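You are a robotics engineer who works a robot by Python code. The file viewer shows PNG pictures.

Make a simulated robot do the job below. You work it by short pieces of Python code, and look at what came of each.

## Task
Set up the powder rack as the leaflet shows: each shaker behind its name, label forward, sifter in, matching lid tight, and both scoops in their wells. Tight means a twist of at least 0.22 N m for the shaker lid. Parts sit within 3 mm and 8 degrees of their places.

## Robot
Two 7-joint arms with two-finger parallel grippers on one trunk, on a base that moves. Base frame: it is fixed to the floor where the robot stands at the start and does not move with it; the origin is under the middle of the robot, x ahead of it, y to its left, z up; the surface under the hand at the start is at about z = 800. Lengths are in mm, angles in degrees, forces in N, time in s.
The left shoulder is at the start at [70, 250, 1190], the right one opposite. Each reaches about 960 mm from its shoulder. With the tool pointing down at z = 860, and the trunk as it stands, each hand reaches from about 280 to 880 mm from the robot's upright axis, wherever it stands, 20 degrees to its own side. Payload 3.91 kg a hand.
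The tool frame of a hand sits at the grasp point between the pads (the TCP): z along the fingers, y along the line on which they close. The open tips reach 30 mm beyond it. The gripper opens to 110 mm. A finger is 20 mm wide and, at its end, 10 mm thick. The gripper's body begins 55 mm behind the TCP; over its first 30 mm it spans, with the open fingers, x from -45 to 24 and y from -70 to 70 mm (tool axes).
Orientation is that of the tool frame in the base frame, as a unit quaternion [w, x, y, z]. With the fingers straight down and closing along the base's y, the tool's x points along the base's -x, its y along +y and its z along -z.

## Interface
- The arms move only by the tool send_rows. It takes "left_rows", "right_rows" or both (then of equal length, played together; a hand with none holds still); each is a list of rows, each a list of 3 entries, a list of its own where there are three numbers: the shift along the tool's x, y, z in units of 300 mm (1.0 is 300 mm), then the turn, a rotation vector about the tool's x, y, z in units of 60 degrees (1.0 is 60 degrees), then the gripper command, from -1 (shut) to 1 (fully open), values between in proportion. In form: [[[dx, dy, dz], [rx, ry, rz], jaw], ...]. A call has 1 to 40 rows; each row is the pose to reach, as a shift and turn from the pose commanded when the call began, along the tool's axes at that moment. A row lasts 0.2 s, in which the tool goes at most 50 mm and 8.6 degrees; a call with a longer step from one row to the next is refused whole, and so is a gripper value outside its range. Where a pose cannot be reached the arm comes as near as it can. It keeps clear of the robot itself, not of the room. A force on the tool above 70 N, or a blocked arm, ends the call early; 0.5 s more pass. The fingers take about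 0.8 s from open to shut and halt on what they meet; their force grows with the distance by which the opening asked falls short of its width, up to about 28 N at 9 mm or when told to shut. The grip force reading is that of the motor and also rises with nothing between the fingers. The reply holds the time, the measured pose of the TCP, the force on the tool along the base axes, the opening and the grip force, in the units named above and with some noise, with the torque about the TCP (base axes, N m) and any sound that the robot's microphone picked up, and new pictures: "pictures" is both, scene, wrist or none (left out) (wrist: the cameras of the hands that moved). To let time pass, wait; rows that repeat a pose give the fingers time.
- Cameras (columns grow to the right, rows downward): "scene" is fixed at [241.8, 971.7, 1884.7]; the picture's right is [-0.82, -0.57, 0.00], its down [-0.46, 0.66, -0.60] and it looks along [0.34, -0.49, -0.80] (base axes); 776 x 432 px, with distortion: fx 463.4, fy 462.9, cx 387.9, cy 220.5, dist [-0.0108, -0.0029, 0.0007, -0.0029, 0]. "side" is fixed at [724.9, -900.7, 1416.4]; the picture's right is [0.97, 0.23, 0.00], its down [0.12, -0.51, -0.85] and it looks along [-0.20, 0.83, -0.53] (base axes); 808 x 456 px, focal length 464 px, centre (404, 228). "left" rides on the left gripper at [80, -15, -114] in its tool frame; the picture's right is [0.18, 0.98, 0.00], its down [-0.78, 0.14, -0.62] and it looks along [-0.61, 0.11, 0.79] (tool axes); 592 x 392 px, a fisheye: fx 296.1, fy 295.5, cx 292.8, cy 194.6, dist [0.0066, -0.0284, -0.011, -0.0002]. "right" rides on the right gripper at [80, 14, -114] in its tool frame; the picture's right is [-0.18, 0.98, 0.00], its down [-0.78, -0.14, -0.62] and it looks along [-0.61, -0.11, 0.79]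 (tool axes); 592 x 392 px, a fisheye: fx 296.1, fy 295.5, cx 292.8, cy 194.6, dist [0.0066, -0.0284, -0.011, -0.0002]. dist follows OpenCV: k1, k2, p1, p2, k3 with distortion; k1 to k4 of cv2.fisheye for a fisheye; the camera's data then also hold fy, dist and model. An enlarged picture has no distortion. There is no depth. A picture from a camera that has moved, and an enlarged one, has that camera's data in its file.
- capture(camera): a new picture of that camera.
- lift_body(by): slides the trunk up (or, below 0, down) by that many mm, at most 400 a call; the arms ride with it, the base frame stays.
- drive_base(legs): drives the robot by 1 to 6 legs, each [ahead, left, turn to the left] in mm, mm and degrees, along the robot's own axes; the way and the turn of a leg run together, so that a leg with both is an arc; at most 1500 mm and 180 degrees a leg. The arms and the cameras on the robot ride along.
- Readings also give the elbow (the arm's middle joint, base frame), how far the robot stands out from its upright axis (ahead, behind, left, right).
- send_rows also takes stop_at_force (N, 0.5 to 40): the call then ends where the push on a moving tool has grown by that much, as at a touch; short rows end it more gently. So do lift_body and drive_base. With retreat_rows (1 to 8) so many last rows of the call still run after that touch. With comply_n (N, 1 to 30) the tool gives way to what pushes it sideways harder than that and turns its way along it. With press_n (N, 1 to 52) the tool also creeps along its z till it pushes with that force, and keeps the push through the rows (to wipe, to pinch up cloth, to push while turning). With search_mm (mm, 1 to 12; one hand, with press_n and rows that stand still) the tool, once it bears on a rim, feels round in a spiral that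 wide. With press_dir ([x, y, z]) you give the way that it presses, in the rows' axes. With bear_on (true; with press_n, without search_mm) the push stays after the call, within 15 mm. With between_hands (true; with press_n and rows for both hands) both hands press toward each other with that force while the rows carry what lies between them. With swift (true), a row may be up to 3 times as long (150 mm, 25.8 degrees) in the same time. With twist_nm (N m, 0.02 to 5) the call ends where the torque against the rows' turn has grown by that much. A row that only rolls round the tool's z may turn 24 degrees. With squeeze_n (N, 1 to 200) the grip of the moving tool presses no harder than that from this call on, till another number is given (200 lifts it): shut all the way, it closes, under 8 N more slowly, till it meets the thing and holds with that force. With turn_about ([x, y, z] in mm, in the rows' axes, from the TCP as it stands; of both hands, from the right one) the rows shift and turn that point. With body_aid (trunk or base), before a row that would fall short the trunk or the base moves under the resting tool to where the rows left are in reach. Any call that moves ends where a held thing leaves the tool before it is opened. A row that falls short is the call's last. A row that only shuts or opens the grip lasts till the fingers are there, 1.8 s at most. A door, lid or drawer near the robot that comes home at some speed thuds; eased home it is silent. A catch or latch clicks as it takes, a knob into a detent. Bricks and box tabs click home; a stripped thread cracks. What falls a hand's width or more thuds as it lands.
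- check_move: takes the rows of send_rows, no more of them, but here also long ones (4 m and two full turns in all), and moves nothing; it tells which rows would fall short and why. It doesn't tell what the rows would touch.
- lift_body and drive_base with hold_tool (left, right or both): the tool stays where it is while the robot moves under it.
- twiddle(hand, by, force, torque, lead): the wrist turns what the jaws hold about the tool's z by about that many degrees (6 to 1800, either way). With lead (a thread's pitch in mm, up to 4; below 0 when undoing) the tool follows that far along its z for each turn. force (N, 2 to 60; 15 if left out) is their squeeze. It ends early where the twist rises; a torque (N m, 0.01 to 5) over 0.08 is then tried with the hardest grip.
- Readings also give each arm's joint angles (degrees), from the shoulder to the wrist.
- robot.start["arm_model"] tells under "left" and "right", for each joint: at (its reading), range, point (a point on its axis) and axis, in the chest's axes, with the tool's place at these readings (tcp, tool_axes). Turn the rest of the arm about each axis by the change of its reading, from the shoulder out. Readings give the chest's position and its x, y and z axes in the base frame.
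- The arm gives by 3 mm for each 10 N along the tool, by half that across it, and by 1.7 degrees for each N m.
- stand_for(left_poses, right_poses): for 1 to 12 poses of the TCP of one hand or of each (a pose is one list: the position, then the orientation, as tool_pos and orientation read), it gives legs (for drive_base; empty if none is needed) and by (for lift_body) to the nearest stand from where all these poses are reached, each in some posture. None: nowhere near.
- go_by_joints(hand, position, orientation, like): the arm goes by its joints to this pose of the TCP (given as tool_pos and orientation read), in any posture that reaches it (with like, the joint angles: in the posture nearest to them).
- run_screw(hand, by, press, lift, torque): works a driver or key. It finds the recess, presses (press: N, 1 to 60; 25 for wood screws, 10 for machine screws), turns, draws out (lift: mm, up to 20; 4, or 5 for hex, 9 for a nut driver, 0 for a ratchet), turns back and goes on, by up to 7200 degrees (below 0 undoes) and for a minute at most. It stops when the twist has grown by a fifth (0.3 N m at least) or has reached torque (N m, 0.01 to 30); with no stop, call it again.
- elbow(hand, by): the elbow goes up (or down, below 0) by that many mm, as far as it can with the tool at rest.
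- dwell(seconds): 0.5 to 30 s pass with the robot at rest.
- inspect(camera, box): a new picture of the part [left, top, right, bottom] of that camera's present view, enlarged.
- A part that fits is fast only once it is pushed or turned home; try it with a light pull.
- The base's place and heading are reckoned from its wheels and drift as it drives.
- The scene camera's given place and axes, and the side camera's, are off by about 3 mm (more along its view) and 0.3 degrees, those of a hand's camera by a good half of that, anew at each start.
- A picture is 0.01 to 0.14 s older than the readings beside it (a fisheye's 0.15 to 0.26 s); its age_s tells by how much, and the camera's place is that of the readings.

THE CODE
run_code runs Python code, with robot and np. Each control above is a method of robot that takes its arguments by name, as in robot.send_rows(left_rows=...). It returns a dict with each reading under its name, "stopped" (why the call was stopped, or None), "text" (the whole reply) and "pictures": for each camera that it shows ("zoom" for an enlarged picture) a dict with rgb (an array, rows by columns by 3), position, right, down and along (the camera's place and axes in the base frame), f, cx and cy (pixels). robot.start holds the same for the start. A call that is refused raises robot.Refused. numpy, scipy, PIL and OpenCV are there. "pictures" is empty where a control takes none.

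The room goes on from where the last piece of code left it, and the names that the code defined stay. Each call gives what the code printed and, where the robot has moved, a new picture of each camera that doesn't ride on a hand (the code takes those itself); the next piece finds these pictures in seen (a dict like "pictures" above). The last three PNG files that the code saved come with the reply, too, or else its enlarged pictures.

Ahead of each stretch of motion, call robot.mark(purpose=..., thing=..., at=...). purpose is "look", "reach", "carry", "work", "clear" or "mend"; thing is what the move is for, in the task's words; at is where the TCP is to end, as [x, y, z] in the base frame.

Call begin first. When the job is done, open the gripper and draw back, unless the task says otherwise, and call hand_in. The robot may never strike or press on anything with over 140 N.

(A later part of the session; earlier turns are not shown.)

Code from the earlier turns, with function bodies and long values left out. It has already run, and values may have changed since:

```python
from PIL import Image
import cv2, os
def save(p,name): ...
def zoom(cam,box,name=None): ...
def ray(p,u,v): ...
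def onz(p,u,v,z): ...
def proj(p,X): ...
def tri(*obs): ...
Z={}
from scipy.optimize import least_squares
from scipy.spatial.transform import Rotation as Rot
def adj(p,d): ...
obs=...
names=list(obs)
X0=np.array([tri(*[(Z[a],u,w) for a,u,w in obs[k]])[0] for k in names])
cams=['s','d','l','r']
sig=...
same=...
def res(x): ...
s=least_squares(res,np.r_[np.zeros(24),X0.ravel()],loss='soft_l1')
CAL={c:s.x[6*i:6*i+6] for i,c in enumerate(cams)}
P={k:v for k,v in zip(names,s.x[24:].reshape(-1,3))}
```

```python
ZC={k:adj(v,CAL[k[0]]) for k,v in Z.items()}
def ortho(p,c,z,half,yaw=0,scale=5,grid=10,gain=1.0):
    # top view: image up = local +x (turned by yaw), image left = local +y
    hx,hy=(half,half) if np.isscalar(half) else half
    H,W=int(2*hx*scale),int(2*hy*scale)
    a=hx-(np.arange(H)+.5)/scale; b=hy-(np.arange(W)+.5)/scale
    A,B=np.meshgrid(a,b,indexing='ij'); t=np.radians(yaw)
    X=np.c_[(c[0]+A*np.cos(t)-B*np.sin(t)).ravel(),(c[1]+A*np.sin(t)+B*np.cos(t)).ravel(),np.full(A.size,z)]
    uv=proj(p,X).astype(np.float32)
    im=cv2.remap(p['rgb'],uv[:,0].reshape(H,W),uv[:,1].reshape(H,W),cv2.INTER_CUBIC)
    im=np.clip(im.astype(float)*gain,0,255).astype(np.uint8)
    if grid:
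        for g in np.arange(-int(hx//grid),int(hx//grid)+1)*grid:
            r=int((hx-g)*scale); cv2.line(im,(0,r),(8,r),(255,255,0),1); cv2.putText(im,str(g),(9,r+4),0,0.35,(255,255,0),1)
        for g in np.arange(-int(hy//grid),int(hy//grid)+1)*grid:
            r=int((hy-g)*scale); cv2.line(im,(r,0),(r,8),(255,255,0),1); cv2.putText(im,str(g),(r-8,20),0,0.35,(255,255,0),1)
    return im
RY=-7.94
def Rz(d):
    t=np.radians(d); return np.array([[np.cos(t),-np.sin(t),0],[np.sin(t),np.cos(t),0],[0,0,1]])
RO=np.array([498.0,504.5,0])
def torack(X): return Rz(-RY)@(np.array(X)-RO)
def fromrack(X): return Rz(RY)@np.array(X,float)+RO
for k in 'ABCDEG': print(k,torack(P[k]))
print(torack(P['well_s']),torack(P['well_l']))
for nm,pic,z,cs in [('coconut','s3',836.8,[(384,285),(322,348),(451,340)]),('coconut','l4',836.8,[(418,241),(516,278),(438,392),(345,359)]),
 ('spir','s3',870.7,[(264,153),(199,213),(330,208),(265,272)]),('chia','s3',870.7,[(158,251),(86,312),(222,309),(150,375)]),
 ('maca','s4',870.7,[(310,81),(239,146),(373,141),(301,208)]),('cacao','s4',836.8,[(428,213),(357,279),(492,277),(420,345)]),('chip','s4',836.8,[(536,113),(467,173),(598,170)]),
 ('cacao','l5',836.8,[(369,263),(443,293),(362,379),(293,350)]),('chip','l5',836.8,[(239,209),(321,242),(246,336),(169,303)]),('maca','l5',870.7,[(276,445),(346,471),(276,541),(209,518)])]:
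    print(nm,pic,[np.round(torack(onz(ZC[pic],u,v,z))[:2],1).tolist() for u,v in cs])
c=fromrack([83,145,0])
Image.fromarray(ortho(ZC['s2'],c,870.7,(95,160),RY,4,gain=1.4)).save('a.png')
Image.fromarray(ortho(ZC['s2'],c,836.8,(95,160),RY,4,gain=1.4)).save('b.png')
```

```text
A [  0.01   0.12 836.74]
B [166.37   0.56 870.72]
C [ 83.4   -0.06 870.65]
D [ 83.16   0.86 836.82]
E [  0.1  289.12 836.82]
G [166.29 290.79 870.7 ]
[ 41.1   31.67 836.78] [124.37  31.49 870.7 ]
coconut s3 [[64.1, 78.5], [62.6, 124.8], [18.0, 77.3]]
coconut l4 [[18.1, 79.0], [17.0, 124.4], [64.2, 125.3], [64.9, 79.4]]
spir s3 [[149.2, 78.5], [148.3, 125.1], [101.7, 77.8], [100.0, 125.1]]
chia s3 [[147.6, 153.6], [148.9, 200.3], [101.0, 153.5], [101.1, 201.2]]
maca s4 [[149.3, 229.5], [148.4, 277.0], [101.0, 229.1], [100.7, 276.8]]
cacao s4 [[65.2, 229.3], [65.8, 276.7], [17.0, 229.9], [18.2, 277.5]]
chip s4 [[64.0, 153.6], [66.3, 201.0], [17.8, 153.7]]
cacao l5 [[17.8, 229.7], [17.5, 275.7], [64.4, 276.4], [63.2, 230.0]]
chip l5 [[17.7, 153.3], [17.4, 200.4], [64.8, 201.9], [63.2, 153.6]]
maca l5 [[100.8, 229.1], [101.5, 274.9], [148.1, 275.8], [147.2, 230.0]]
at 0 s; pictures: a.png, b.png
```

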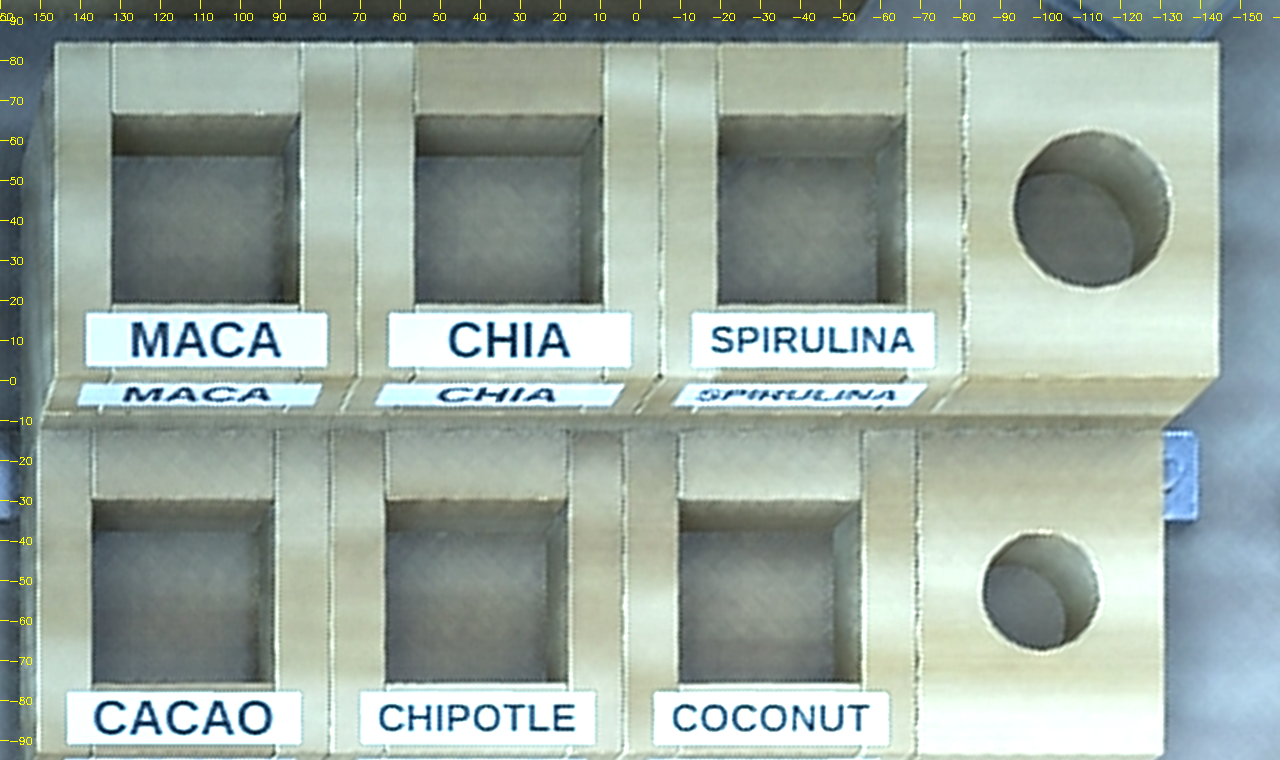

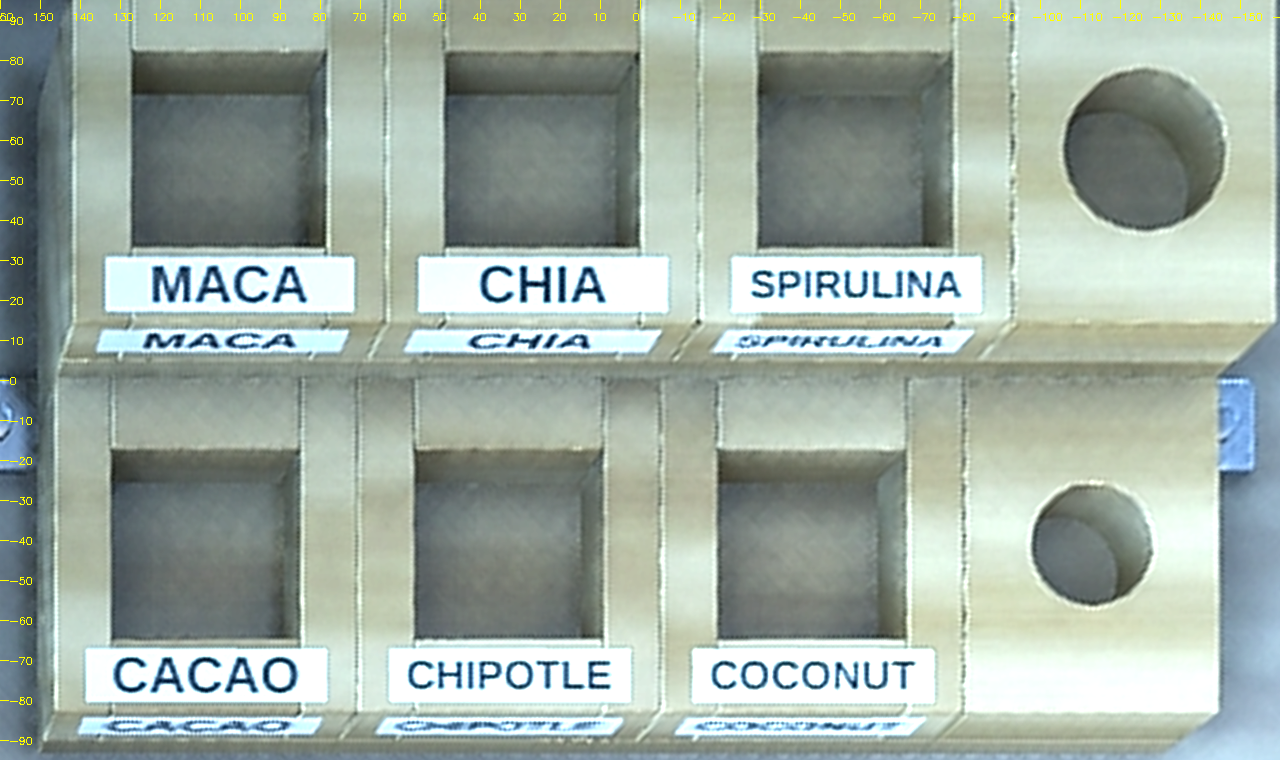

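```python
TZ=801.2
def circ(c,r,z,n=72):
    t=np.linspace(0,2*np.pi,n+1); return np.c_[c[0]+r*np.cos(t),c[1]+r*np.sin(t),np.full(n+1,z)]
def sq(c,w,z,yaw):
    a=np.array([[1,1,0],[1,-1,0],[-1,-1,0],[-1,1,0],[1,1,0]])*w/2
    return a@Rz(yaw).T+[c[0],c[1],z]
def overlay(p,curves,center=None,half=100,up=3,gain=1.3,col=(255,255,0)):
    im=np.clip(p['rgb'].astype(float)*gain,0,255).astype(np.uint8)
    if center is not None:
        u,v=proj(p,center)[0]
        x0,y0=u-half,v-half
        M=np.array([[up,0,-x0*up],[0,up,-y0*up]])
        im=cv2.warpAffine(im,M,(int(2*half*up),int(2*half*up)),flags=cv2.INTER_CUBIC)
    else: x0=y0=0; im=cv2.warpAffine(im,np.array([[up,0,0],[0,up,0.]]),(int(im.shape[1]*up),int(im.shape[0]*up)),flags=cv2.INTER_CUBIC)
    for C in curves:
        C=np.array(C)
        if len(C)<10: C=np.vstack([np.linspace(C[i],C[i+1],20) for i in range(len(C)-1)])
        for q in (proj(p,C)-[x0,y0])*up:
            cv2.circle(im,(int(round(q[0]*16)),int(round(q[1]*16))),12,col,-1,cv2.LINE_AA,4)
    return im
def tile(ims,n=3):
    h=max(i.shape[0] for i in ims); w=max(i.shape[1] for i in ims)
    ims=[np.pad(i,((0,h-i.shape[0]),(0,w-i.shape[1]),(0,0))) for i in ims]
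    while len(ims)%n: ims.append(np.zeros_like(ims[0]))
    return np.vstack([np.hstack(ims[i:i+n]) for i in range(0,len(ims),n)])
def sv(im,n='a.png'): Image.fromarray(im).save(n)
ims=[]
for k,pic in [('spir','l1'),('chia','l1'),('maca','l2'),('chip','r1'),('cacao','r1'),('chip','d2')]:
    ims.append(ortho(ZC[pic],P[k],892.5,40,0,5.5,gain=1.3))
sv(tile(ims),'a.png')
ims=[]
for k,pic in [('W1','l1'),('green','l1'),('W2','l2'),('W3','d2'),('brown','d2'),('W4','d4')]:
    ims.append(ortho(ZC[pic],P[k],P[k][2],40,0,5.5,gain=1.3))
sv(tile(ims),'b.png')
```

```text
at 0 s; pictures: a.png, b.png
```

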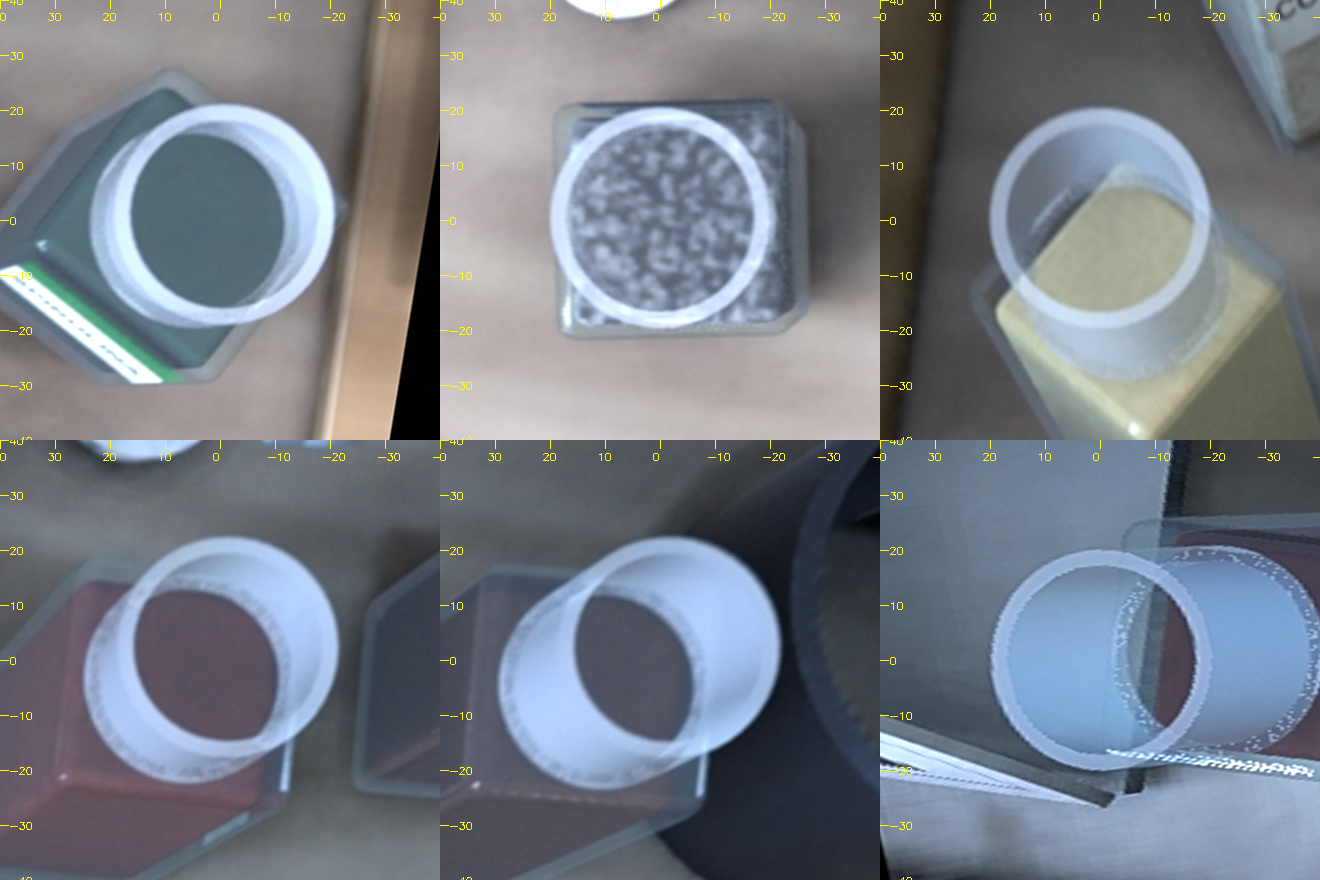

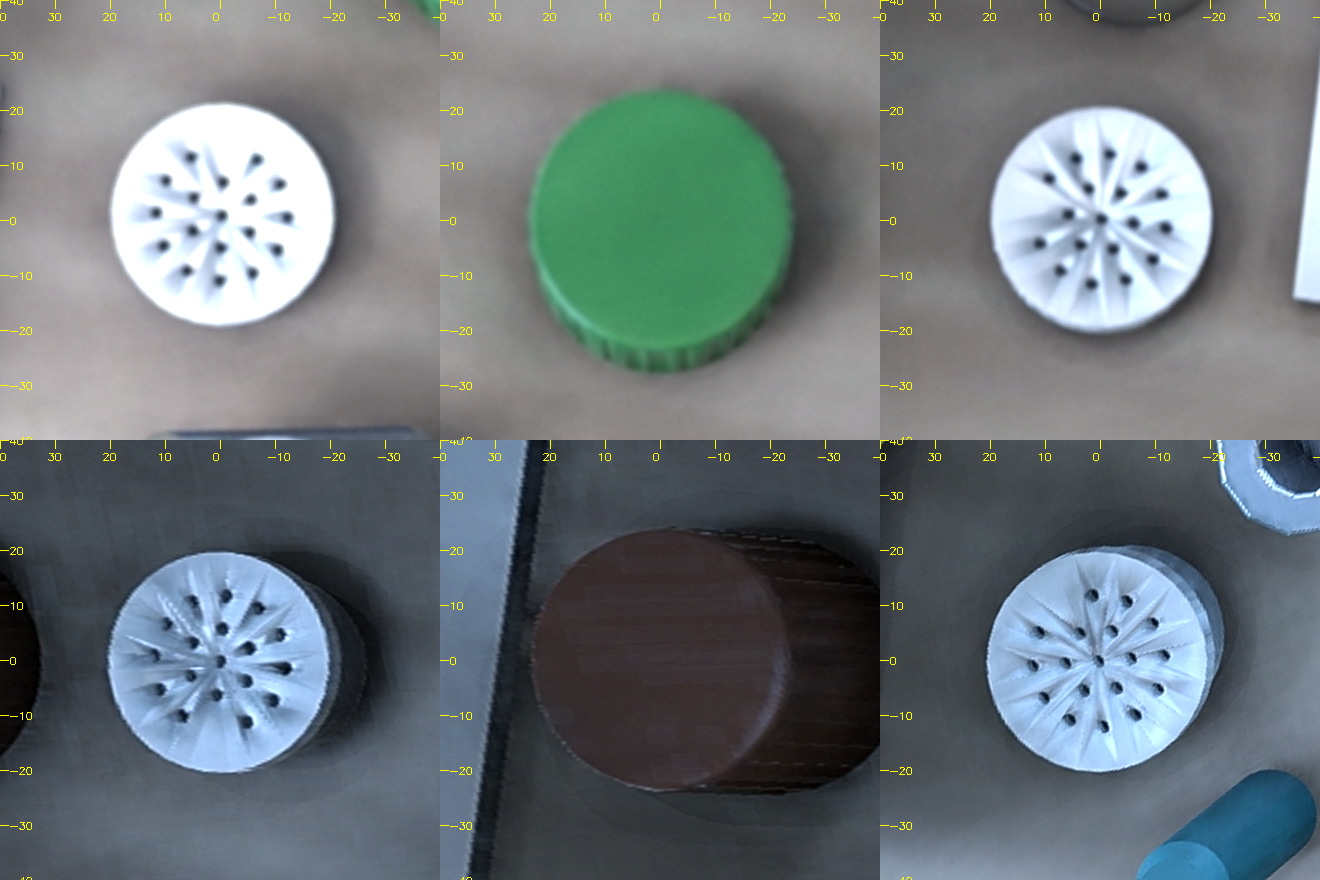

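```python
Z['s8']=zoom('scene',[440,0,560,110],None)
Z['d5']=zoom('side',[400,10,540,185],None)
Z['d6']=zoom('side',[400,20,640,310],'c.png')
ZC={k:adj(v,CAL[k[0]]) for k,v in Z.items()}
def quatR(q): return Rot.from_quat([q[1],q[2],q[3],q[0]]).as_matrix()
def Rq(R):
    q=Rot.from_matrix(R).as_quat(); return [q[3],q[0],q[1],q[2]]
def box(x0,x1,y0,y1,z0,z1):
    a=[[x0,y0],[x1,y0],[x1,y1],[x0,y1],[x0,y0]]
    out=[np.array([[x,y,z] for x,y in a],float) for z in (z0,z1)]
    out+=[np.array([[x,y,z0],[x,y,z1]],float) for x,y in a[:4]]
    return out
def tow(curves,pos,R): return [c@R.T+pos for c in curves]
st=robot.start
G=box(-10,10,55,65,0,30)+box(-10,10,-65,-55,0,30)+box(-45,24,-70,70,-85,-55)
sv(overlay(ZC['s8'],tow(G,np.array(st['right_tool_pos']),quatR(st['right_orientation'])),up=1.7),'a.png')
sv(overlay(ZC['d5'],tow(G,np.array(st['left_tool_pos']),quatR(st['left_orientation']))+tow(G,np.array(st['right_tool_pos']),quatR(st['right_orientation'])),up=1.7),'b.png')
```

```text
at 0 s; pictures: c.png, a.png, b.png
```

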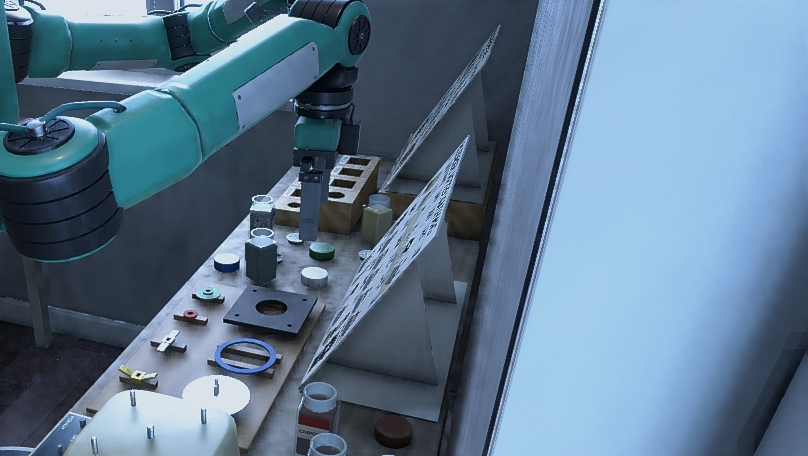

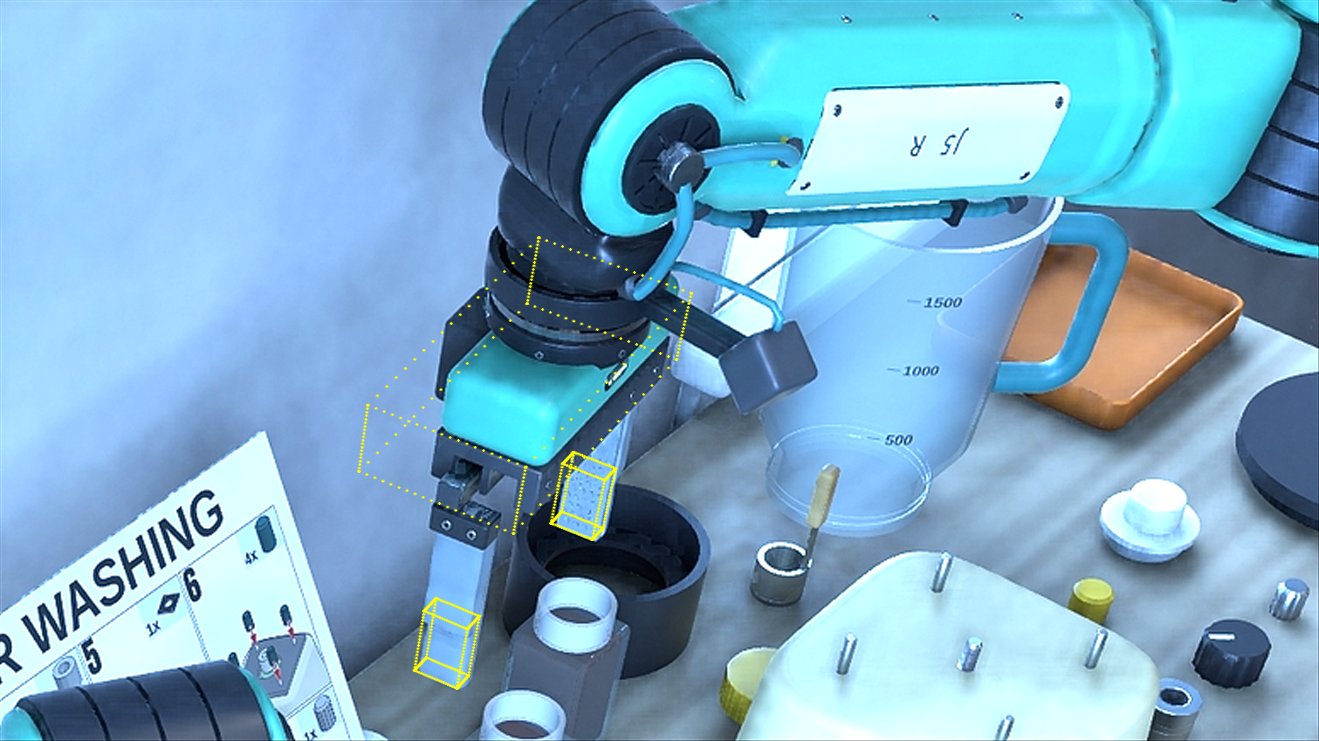

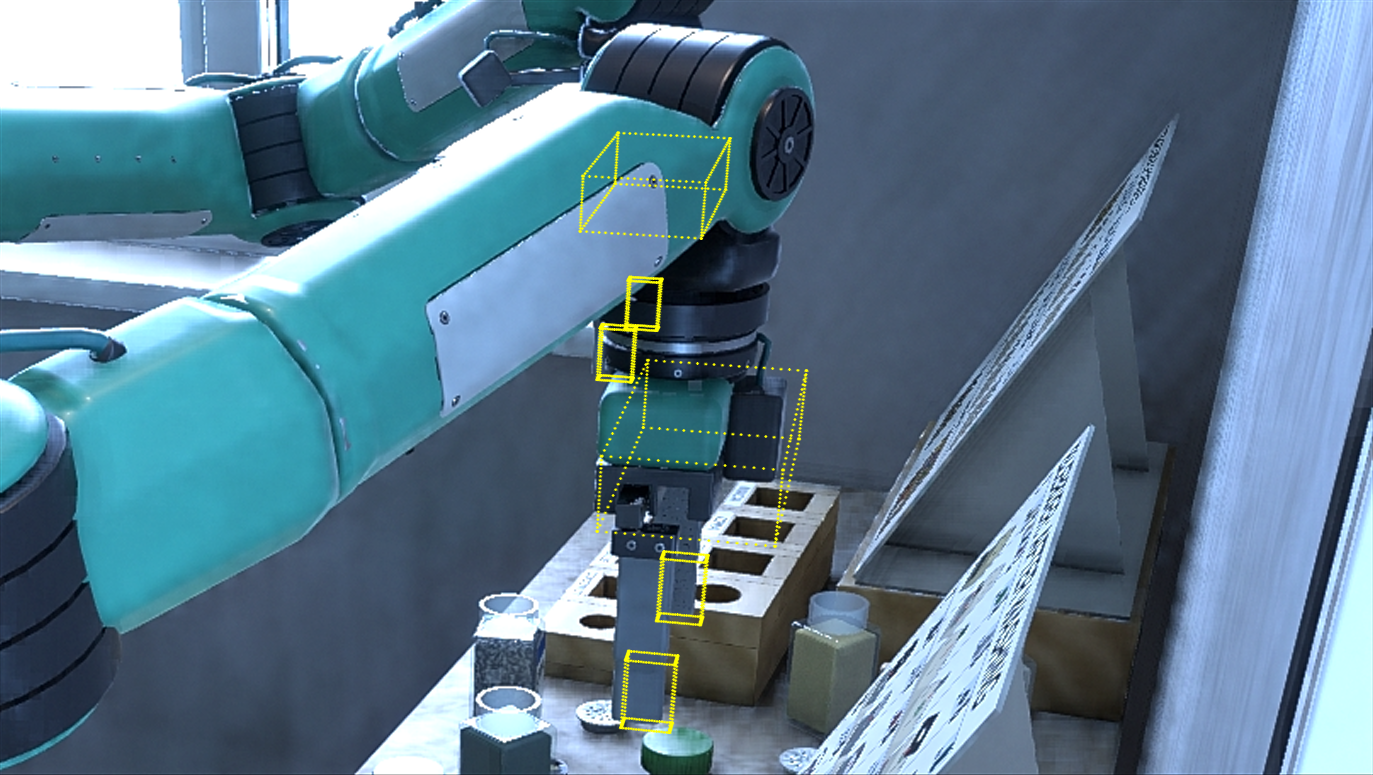

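```python
Z['lf1']=zoom('left',[120,105,220,205]); Z['lf2']=zoom('left',[370,135,470,235])
Z['rf1']=zoom('right',[130,140,230,240]); Z['rf2']=zoom('right',[375,105,475,205])
GF=box(-10,10,55,65,0,30)+box(-10,10,-65,-55,0,30)
ims=[]
for k,h in [('lf1','left'),('lf2','left'),('rf1','right'),('rf2','right')]:
    ims.append(overlay(Z[k],tow(GF,np.array(st[h+'_tool_pos']),quatR(st[h+'_orientation'])),up=1.1))
sv(tile(ims,2),'a.png')
Z['s9']=zoom('scene',[80,50,480,400],'b.png')
ZC={k:adj(v,CAL[k[0]]) for k,v in Z.items()}
```

```text
at 0 s; pictures: a.png, b.png
```

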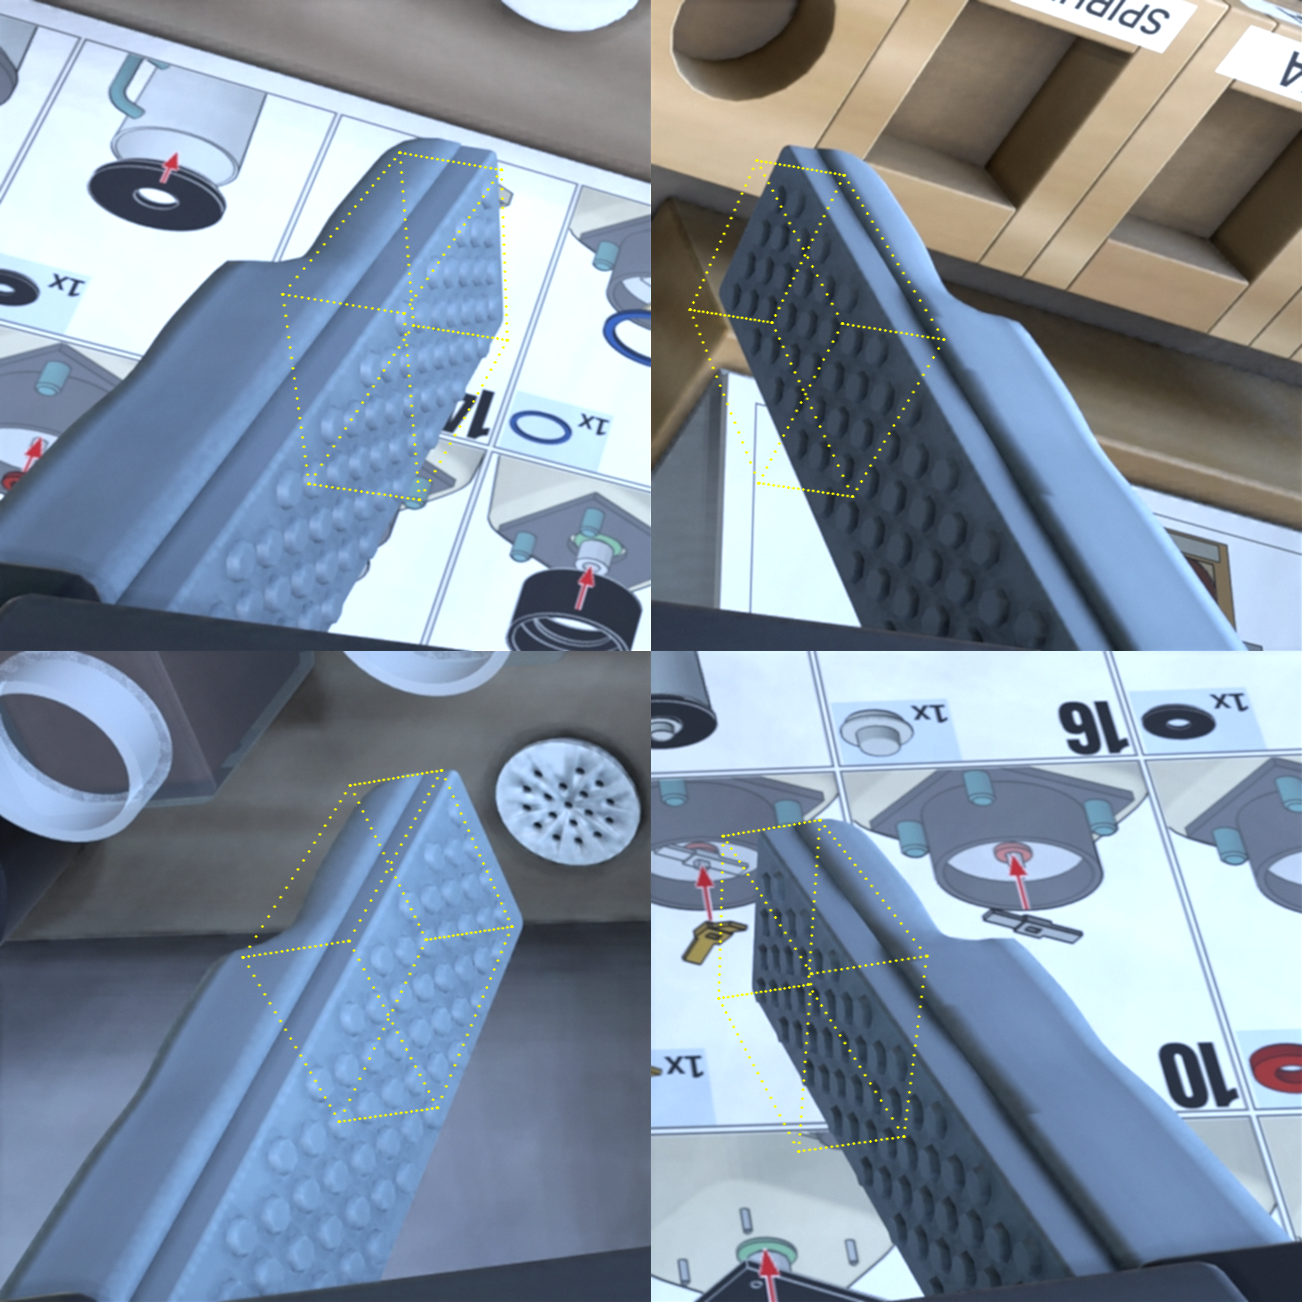

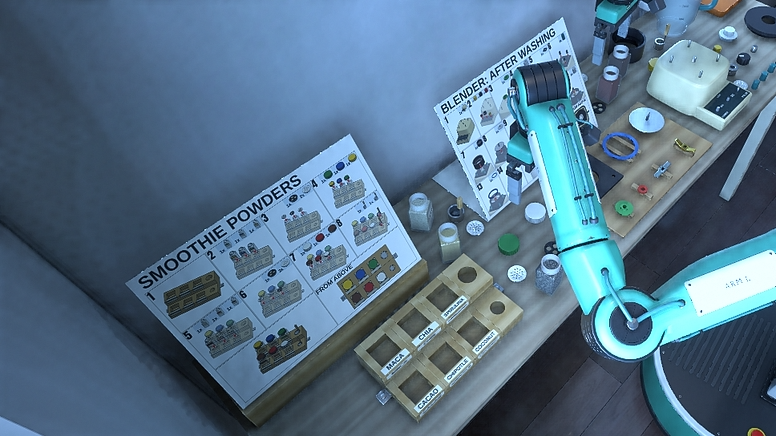

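```python
def T(*v): return tri(*[(ZC[a],u,w) for a,u,w in v])
print('sm TR',T(('s9',350,134),('d6',482,69)))
print('sm TL',T(('s9',125,283),('d6',500,25)))
print('sm BR',T(('s9',421,257),('d6',381,192)))
print('bl TL',T(('s9',434,107),('d6',468,135)))
print('bl TR',T(('s9',563,17),('d6',446,223)))
print('bl BR',T(('r1',577,140),('d6',299,389)))
print('box corner',T(('s3',203,72),('d1',626,216)), T(('s3',203,72),('l2',558,262)))
print('coconut rim',onz(ZC['s5'],169,92,892.5))
print('scoop L cup',onz(ZC['s5'],359,150,825),T(('s5',359,150),('l2',182,326)), 'grip top',T(('s5',375,89),('l2',183,384)))
print('scoop S cup',T(('s6',473,118),('r2',304,499)),'grip top',T(('s6',511,50),('r2',260,511)))
print('yellow',onz(ZC['r2'],344,466,819))
print('K1',onz(ZC['l1'],285,216,811),'blue',onz(ZC['d3'],140,238,819))
print('table back',onz(ZC['r1'],400,484,TZ),onz(ZC['r1'],570,480,TZ),onz(ZC['s5'],46,130,TZ),onz(ZC['s5'],210,0,TZ))
print('table front',onz(ZC['s2'],450,430,TZ),onz(ZC['s2'],720,148,TZ),onz(ZC['r2'],0,58,TZ),onz(ZC['r2'],590,13,TZ))
Z['d7']=zoom('side',[320,330,520,456],'a.png')
Z['r3']=zoom('right',[10,80,140,200],'b.png')
Z['s10']=zoom('scene',[495,30,615,135],'c.png')
ZC={k:adj(v,CAL[k[0]]) for k,v in Z.items()}
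```

```text
sm TR (array([ 869.47,  523.75, 1132.33]), [4.7, 4.7])
sm TL (array([ 928.85,  940.54, 1140.3 ]), [0.4, 0.4])
sm BR (array([720.76, 543.59, 878.63]), [4.9, 4.9])
bl TL (array([ 843.46,  328.04, 1066.33]), [0.4, 0.4])
bl TR (array([ 789.33,  -79.16, 1075.75]), [8.1, 8.1])
bl BR (array([639.68, -67.76, 806.74]), [0.1, 0.1])
box corner (array([712.08, 542.86, 873.62]), [0.0, 0.0]) (array([711.47, 531.54, 837.44]), [15.9, 15.9])
coconut rim [819.23 438.16 892.5 ]
scoop L cup [765.89 377.88 825.  ] (array([766.43, 376.8 , 822.33]), [0.7, 0.7]) grip top (array([751.66, 379.73, 883.25]), [0.2, 0.2])
scoop S cup (array([ 654.66, -465.37,  822.63]), [0.7, 0.7]) grip top (array([ 646.95, -482.69,  872.5 ]), [0.1, 0.1])
yellow [ 622.04 -375.96  819.  ]
K1 [532.75 329.6  811.  ] blue [453.36 290.34 819.  ]
table back [ 817.92 -219.01  801.2 ] [ 833.87 -111.    801.2 ] [905.59 439.86 801.2 ] [892.59 333.76 801.2 ]
table front [465.31 749.99 801.2 ] [415.29 414.54 801.2 ] [ 304.56 -442.16  801.2 ] [369.58   7.4  801.2 ]
at 0 s; pictures: a.png, b.png, c.png
```

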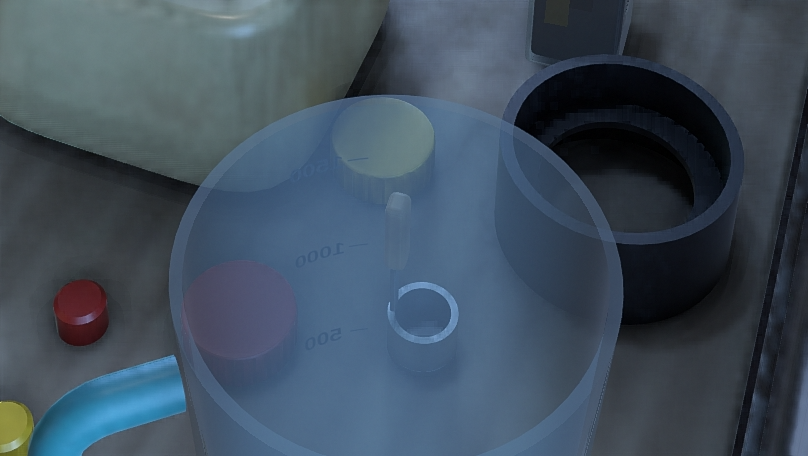

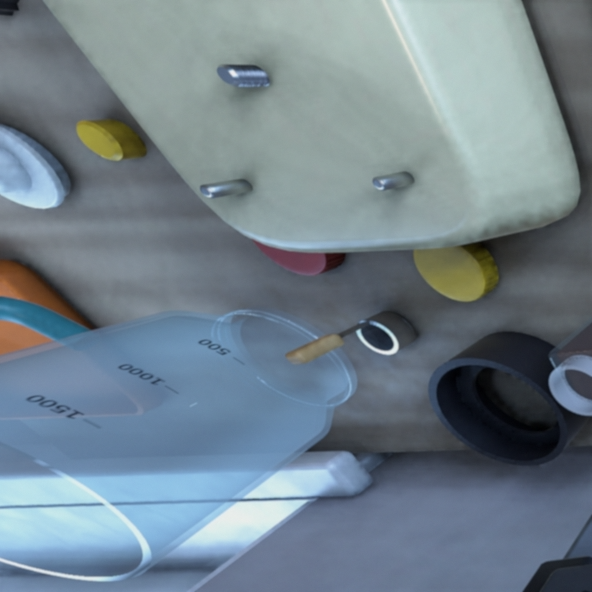

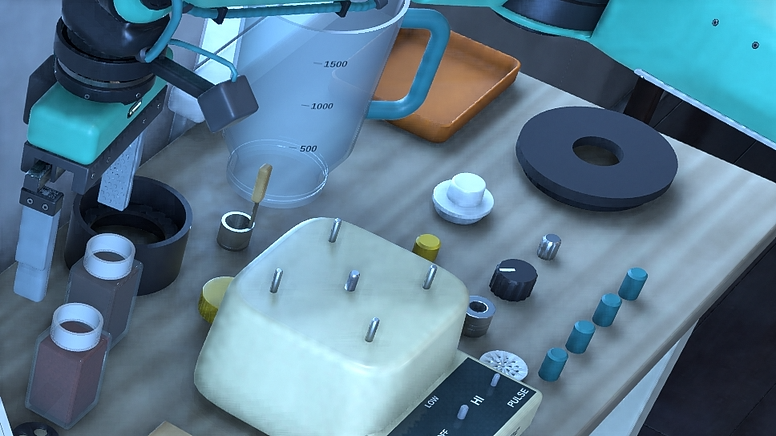

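```python
print('yellow',T(('d7',383,137),('r3',450,269)),onz(ZC['d7'],383,137,819))
print('red',onz(ZC['d7'],240,310,819))
print('scoopS cup',T(('d7',423,313),('r3',377,337),('s10',236,221)))
print('scoopS top',T(('d7',399,201),('r3',290,357),('s10',265,168)))
print('pins',T(('s10',337,222),('r3',206,191)),T(('s10',279,271),('r3',380,184)),T(('s10',355,274),('r3',228,73)))
print('jug base',T(('s10',277,172),('r3',286,358)))
for z in (1000,1020,1040): print('jug top',z,onz(ZC['d7'],170,285,z),onz(ZC['d7'],622,300,z),onz(ZC['d7'],390,95,z), onz(ZC['s8'],625,125,z),onz(ZC['s8'],550,149,z),onz(ZC['r3'],150,555,z))
for z in (850,860): print('collar',z,onz(ZC['d7'],622,150,z),onz(ZC['s10'],132,216,z),onz(ZC['d7'],499,150,z),onz(ZC['d7'],744,160,z))
scn=adj(robot.start['pictures']['scene'],CAL['s']); sid=adj(robot.start['pictures']['side'],CAL['d'])
Z['d8']=zoom('side',[150,230,560,456]); ZC['d8']=adj(Z['d8'],CAL['d'])
sv(ortho(ZC['d8'],[580,-380],803,(260,280),0,2.2,grid=20,gain=1.6),'a.png')
sv(ortho(ZC['s1'],[580,-380],803,(260,280),0,2.2,grid=20,gain=1.2),'b.png')
```

```text
yellow (array([ 618.33, -376.35,  818.38]), [0.7, 0.7]) [ 617.79 -377.    819.  ]
red [ 579.79 -479.72  819.  ]
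scoopS cup (array([ 654.87, -466.27,  822.8 ]), [1.1, 0.7, 1.1])
scoopS top (array([ 642.41, -464.82,  885.48]), [0.2, 1.7, 1.8])
pins (array([ 549.47, -380.96,  920.2 ]), [1.0, 1.0]) (array([ 561.66, -292.95,  921.3 ]), [0.4, 0.4]) (array([ 511.45, -328.32,  918.51]), [0.0, 0.0])
jug base (array([ 661.85, -575.29,  807.76]), [0.8, 0.8])
jug top 1000 [ 600.53 -603.21 1000.  ] [ 729.26 -577.86 1000.  ] [ 647.79 -517.01 1000.  ] [ 591.02 -567.92 1000.  ] [ 629.47 -495.76 1000.  ] [ 710.12 -511.32 1000.  ]
jug top 1020 [ 606.34 -617.39 1020.  ] [ 728.92 -593.25 1020.  ] [ 651.34 -535.3  1020.  ] [ 583.06 -533.12 1020.  ] [ 620.64 -462.59 1020.  ] [ 695.79 -464.84 1020.  ]
jug top 1040 [ 612.14 -631.56 1040.  ] [ 728.58 -608.63 1040.  ] [ 654.89 -553.59 1040.  ] [ 575.09 -498.31 1040.  ] [ 611.81 -429.42 1040.  ] [ 681.45 -418.36 1040.  ]
collar 850 [ 724.81 -387.23  850.  ] [ 722.31 -382.38  850.  ] [ 673.28 -399.49  850.  ] [ 776.13 -380.62  850.  ]
collar 860 [ 724.77 -396.25  860.  ] [ 717.64 -369.29  860.  ] [ 674.14 -408.29  860.  ] [ 775.19 -389.75  860.  ]
at 0 s; pictures: a.png, b.png
```

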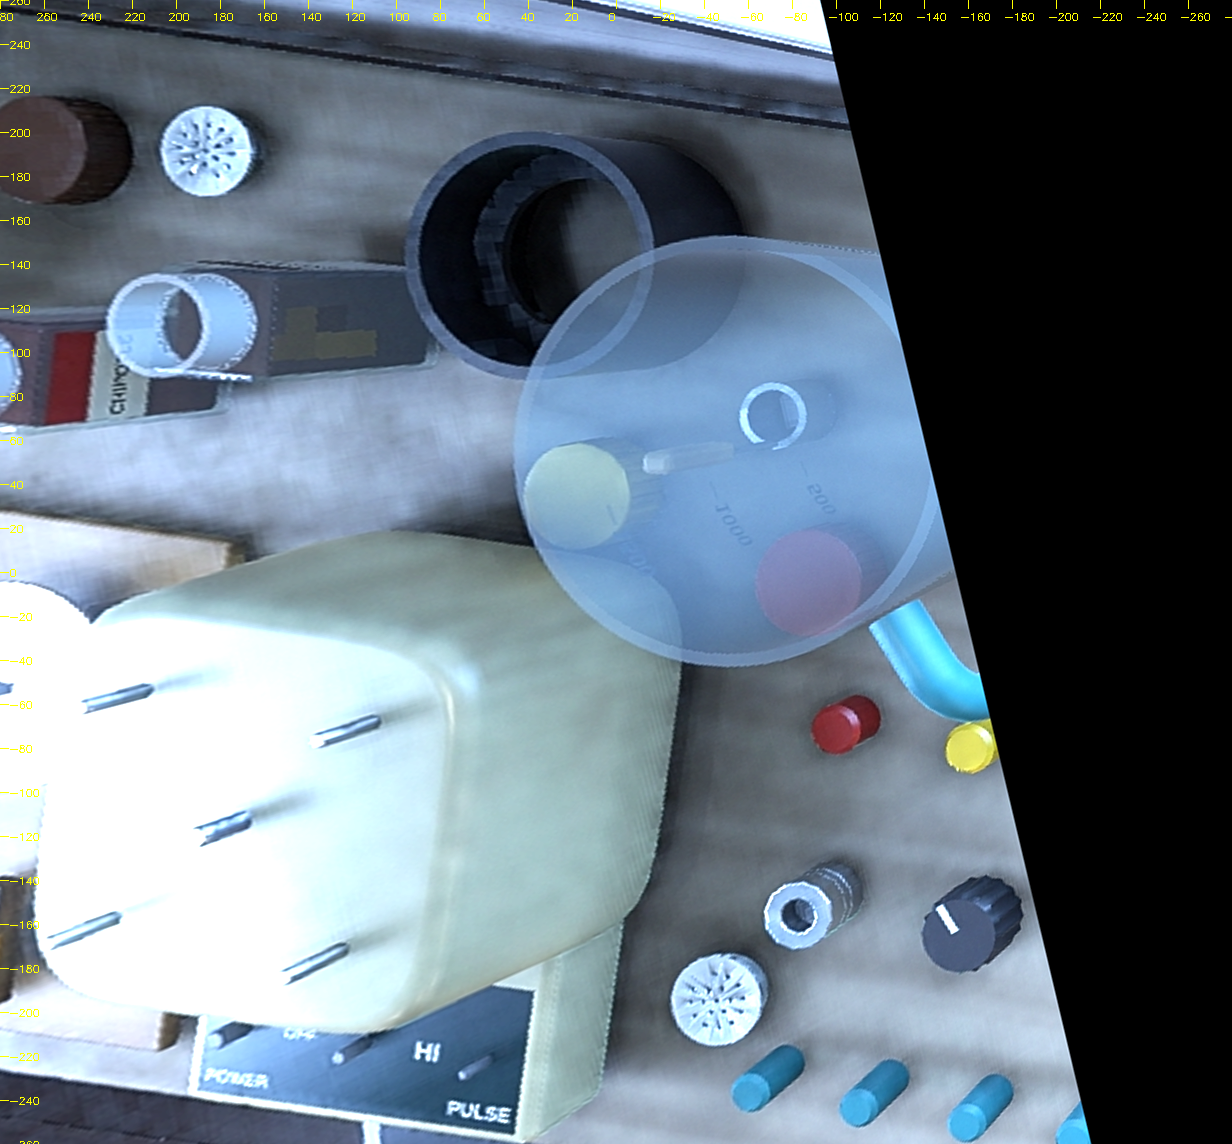

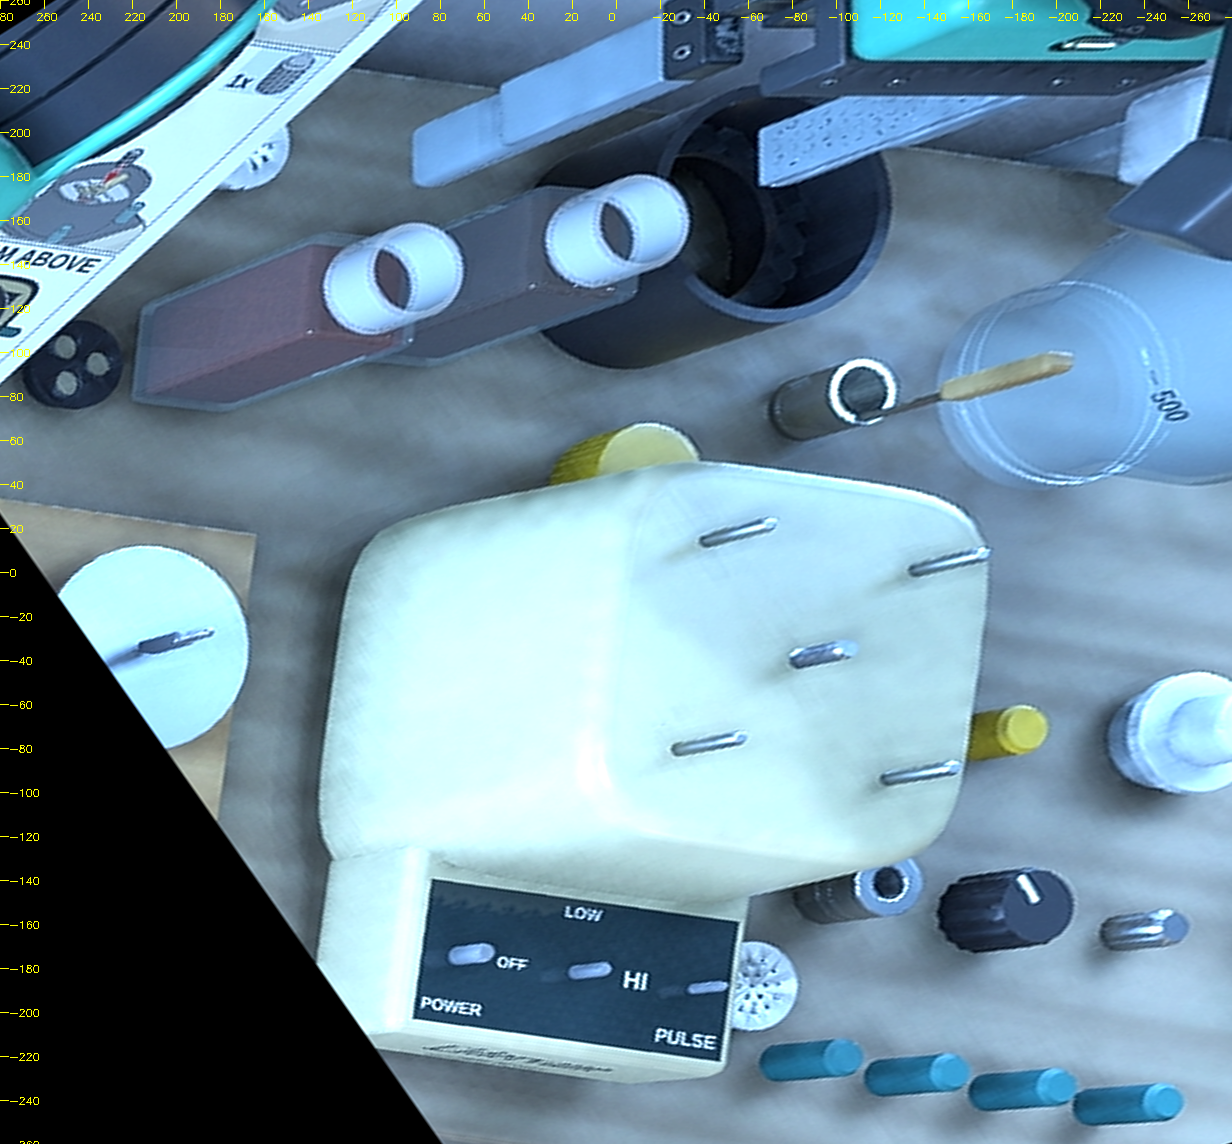

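```python
AM=robot.start['arm_model']
def fk(h,q,full=False):
    m=AM[h]; R=np.eye(3); t=np.zeros(3); pts=[];ax=[]
    for i in range(7):
        a=np.array(m['axis'][i]); a=a/np.linalg.norm(a); p=np.array(m['point'][i])
        pts.append(R@p+t); ax.append(R@a)
        Ri=Rot.from_rotvec(a*np.radians(q[i]-m['at'][i])).as_matrix()
        t=R@(p-Ri@p)+t; R=R@Ri
    tcp=R@np.array(m['tcp'])+t; Rt=R@np.array(m['tool_axes']).T
    return (tcp,Rt,np.array(pts),np.array(ax)) if full else (tcp,Rt)
def Rdown(psi): return Rz(psi)@np.diag([-1.,1,-1])
def ik(h,pos,Rt,q0,it=60,elz=None):
    q=np.array(q0,float); rg=np.array(AM[h]['range']); 
    for _ in range(it):
        p,R,pts,ax=fk(h,q,True)
        e=np.r_[pos-p,200*Rot.from_matrix(Rt@R.T).as_rotvec()]
        J=np.vstack([np.cross(ax,p-pts).T,200*ax.T])
        Ji=J.T@np.linalg.inv(J@J.T+100*np.eye(6))
        dq=Ji@e
        mid=rg.mean(1); hw=(rg[:,1]-rg[:,0])/2; g=-((q-mid)/hw)**5*0.3; g[6]=0
        dq+=(np.eye(7)-np.linalg.pinv(J)@J)@g
        dq*=min(1,0.3/np.abs(dq).max())
        q=q+np.degrees(dq); q[:6]=np.clip(q[:6],rg[:6,0],rg[:6,1])
    p,R=fk(h,q); return q,np.linalg.norm(pos-p)+np.degrees(np.linalg.norm(Rot.from_matrix(Rt@R.T).as_rotvec()))
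POCK={n:fromrack([x,y,0]) for n,x,y in [('maca',124.8,253),('chia',124.8,177.4),('spir',124.8,101.8),('cacao',41.6,253),('chip',41.6,177.4),('coco',41.6,101.8),('wl',124.8,31.8),('ws',41.6,31.8)]}
print(POCK)
tg={'macaP':(*POCK['maca'][:2],900),'macaPhi':(*POCK['maca'][:2],1010),'cacaoP':(*POCK['cacao'][:2],870),'coco':(819,438,860),'spir':(524,255,860),'blue':(453,290,833),
'red':(580,-480,833),'scoop':(642,-465,890),'scoophi':(642,-465,1000),'yel':(618,-376,833),'W4':(390,-432,833),'W3':(771,-203,833),'cacao':(697,-278,860)}
def test(bx,by,hd,cz=1189.5,verbose=False):
    out={}
    for k,v in tg.items():
        pos=Rz(-hd)@(np.array(v,float)-[bx,by,cz])-[3.7,5.1,0]
        q,e=ik('left',pos,Rdown(-8-hd),[80,50,-70,70,85,-90,30],40)
        out[k]=(q,e)
        if verbose: print(k,np.round(q),round(e,1), np.round(Rz(hd)@fk('left',q,True)[2][3]+[bx,by,cz]))
    return out
for b in [(58,55,-53),(100,0,-40),(130,-20,-30)]:
    print(b); test(*b,verbose=True)
```

```text
{'maca': array([656.55, 737.84,   0.  ]), 'chia': array([646.11, 662.96,   0.  ]), 'spir': array([635.67, 588.08,   0.  ]), 'cacao': array([574.15, 749.33,   0.  ]), 'chip': array([563.71, 674.45,   0.  ]), 'coco': array([553.26, 599.58,   0.  ]), 'wl': array([626.  , 518.76,   0.  ]), 'ws': array([543.59, 530.25,   0.  ])}
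(58, 55, -53)
macaP [  91.  139. -107.   59.   97.  -76.  -36.] 0.0 [ 342.  550. 1176.]
macaPhi [ 80. 141. -96.  61. 103. -83. -36.] 0.0 [ 334.  548. 1240.]
cacaoP [  86.  147. -116.   66.  106.  -66.  -40.] 0.0 [ 289.  553. 1205.]
coco [  62.  115. -103.   82.  110.  -55.    4.] 0.0 [ 510.  484. 1258.]
spir [ 23. 124. -92. 143.  50. -29.  88.] 0.0 [ 521.  424. 1380.]
blue [  15.  118. -105.  144.    4.  -29.  124.] 22.9 [ 553.  410. 1357.]
red [ 73.  12. -84.  51.  76. -82.  85.] 0.0 [ 573. -114. 1080.]
scoop [ 79.  16. -85.  50.  80. -85.  79.] 0.0 [ 599.  -98. 1117.]
scoophi [ 90.  18. -90.  54.  90. -90.  81.] 0.0 [ 610.  -95. 1189.]
yel [ 73.  29. -87.  74.  77. -81.  90.] 0.0 [ 645.  -13. 1086.]
W4 [ 74.  11. -93.  80.  76. -82. 116.] 0.0 [ 571. -118. 1083.]
W3 [ 67.  53. -81.  81.  78. -79.  72.] 0.0 [ 685.  151. 1096.]
cacao [ 73.  45. -86.  84.  79. -81.  84.] 0.0 [ 682.   88. 1109.]
(100, 0, -40)
macaP [  91.  128. -107.   60.   97.  -76.  -36.] 0.0 [ 344.  548. 1179.]
macaPhi [ 77. 130. -93.  62. 103. -83. -36.] 0.0 [ 336.  545. 1243.]
cacaoP [  90.  137. -112.   67.   99.  -70.  -40.] 0.0 [ 281.  548. 1183.]
coco [ 49. 106. -86.  85. 107. -56.   6.] 0.0 [ 508.  491. 1253.]
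spir [ 26. 118. -85. 144.  54. -39.  78.] 8.4 [ 485.  473. 1347.]
blue [ 14. 117. -96. 144.  16. -32. 105.] 33.4 [ 513.  456. 1348.]
red [ 73.  -0. -88.  54.  75. -82.  87.] 0.0 [ 589. -115. 1078.]
scoop [ 79.   4. -88.  54.  81. -85.  82.] 0.0 [ 616.  -98. 1118.]
scoophi [ 90.   5. -91.  57.  91. -89.  84.] 0.0 [ 626.  -96. 1194.]
yel [ 74.  17. -91.  77.  76. -81.  92.] 0.0 [ 659.  -15. 1084.]
W4 [ 74.  -2. -96.  81.  75. -82. 117.] 0.0 [ 580. -124. 1077.]
W3 [ 71.  42. -86.  84.  77. -80.  74.] 0.0 [ 697.  153. 1091.]
cacao [ 76.  33. -90.  86.  79. -82.  86.] 0.0 [ 696.   87. 1107.]
(130, -20, -30)
macaP [  81.  118. -107.   64.  105.  -70.  -35.] 0.0 [ 347.  561. 1211.]
macaPhi [ 71. 121. -88.  67. 105. -81. -34.] 0.0 [ 330.  558. 1254.]
cacaoP [  86.  127. -112.   71.  101.  -67.  -37.] 0.0 [ 279.  562. 1199.]
coco [ 44.  97. -73.  86.  98. -62.  10.] 0.0 [ 494.  518. 1219.]
spir [ 29. 110. -78. 144.  57. -50.  72.] 17.5 [ 454.  521. 1298.]
blue [ 15. 113. -88. 144.  29. -39.  90.] 46.9 [ 468.  506. 1323.]
red [ 72. -13. -89.  49.  74. -83.  85.] 0.0 [ 574. -116. 1075.]
scoop [ 79.  -9. -89.  49.  80. -85.  80.] 0.0 [ 603. -100. 1116.]
scoophi [ 90.  -8. -91.  52.  91. -89.  82.] 0.0 [ 615.  -98. 1193.]
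yel [ 74.   5. -92.  73.  76. -82.  91.] 0.0 [ 652.  -15. 1081.]
W4 [ 71. -13. -96.  78.  73. -84. 115.] 0.0 [ 569. -116. 1066.]
W3 [ 73.  30. -89.  82.  76. -81.  74.] 0.0 [ 697.  153. 1087.]
cacao [ 77.  21. -92.  84.  79. -82.  86.] 0.0 [ 694.   86. 1106.]
at 0 s; pictures: none, as the robot has not moved
```

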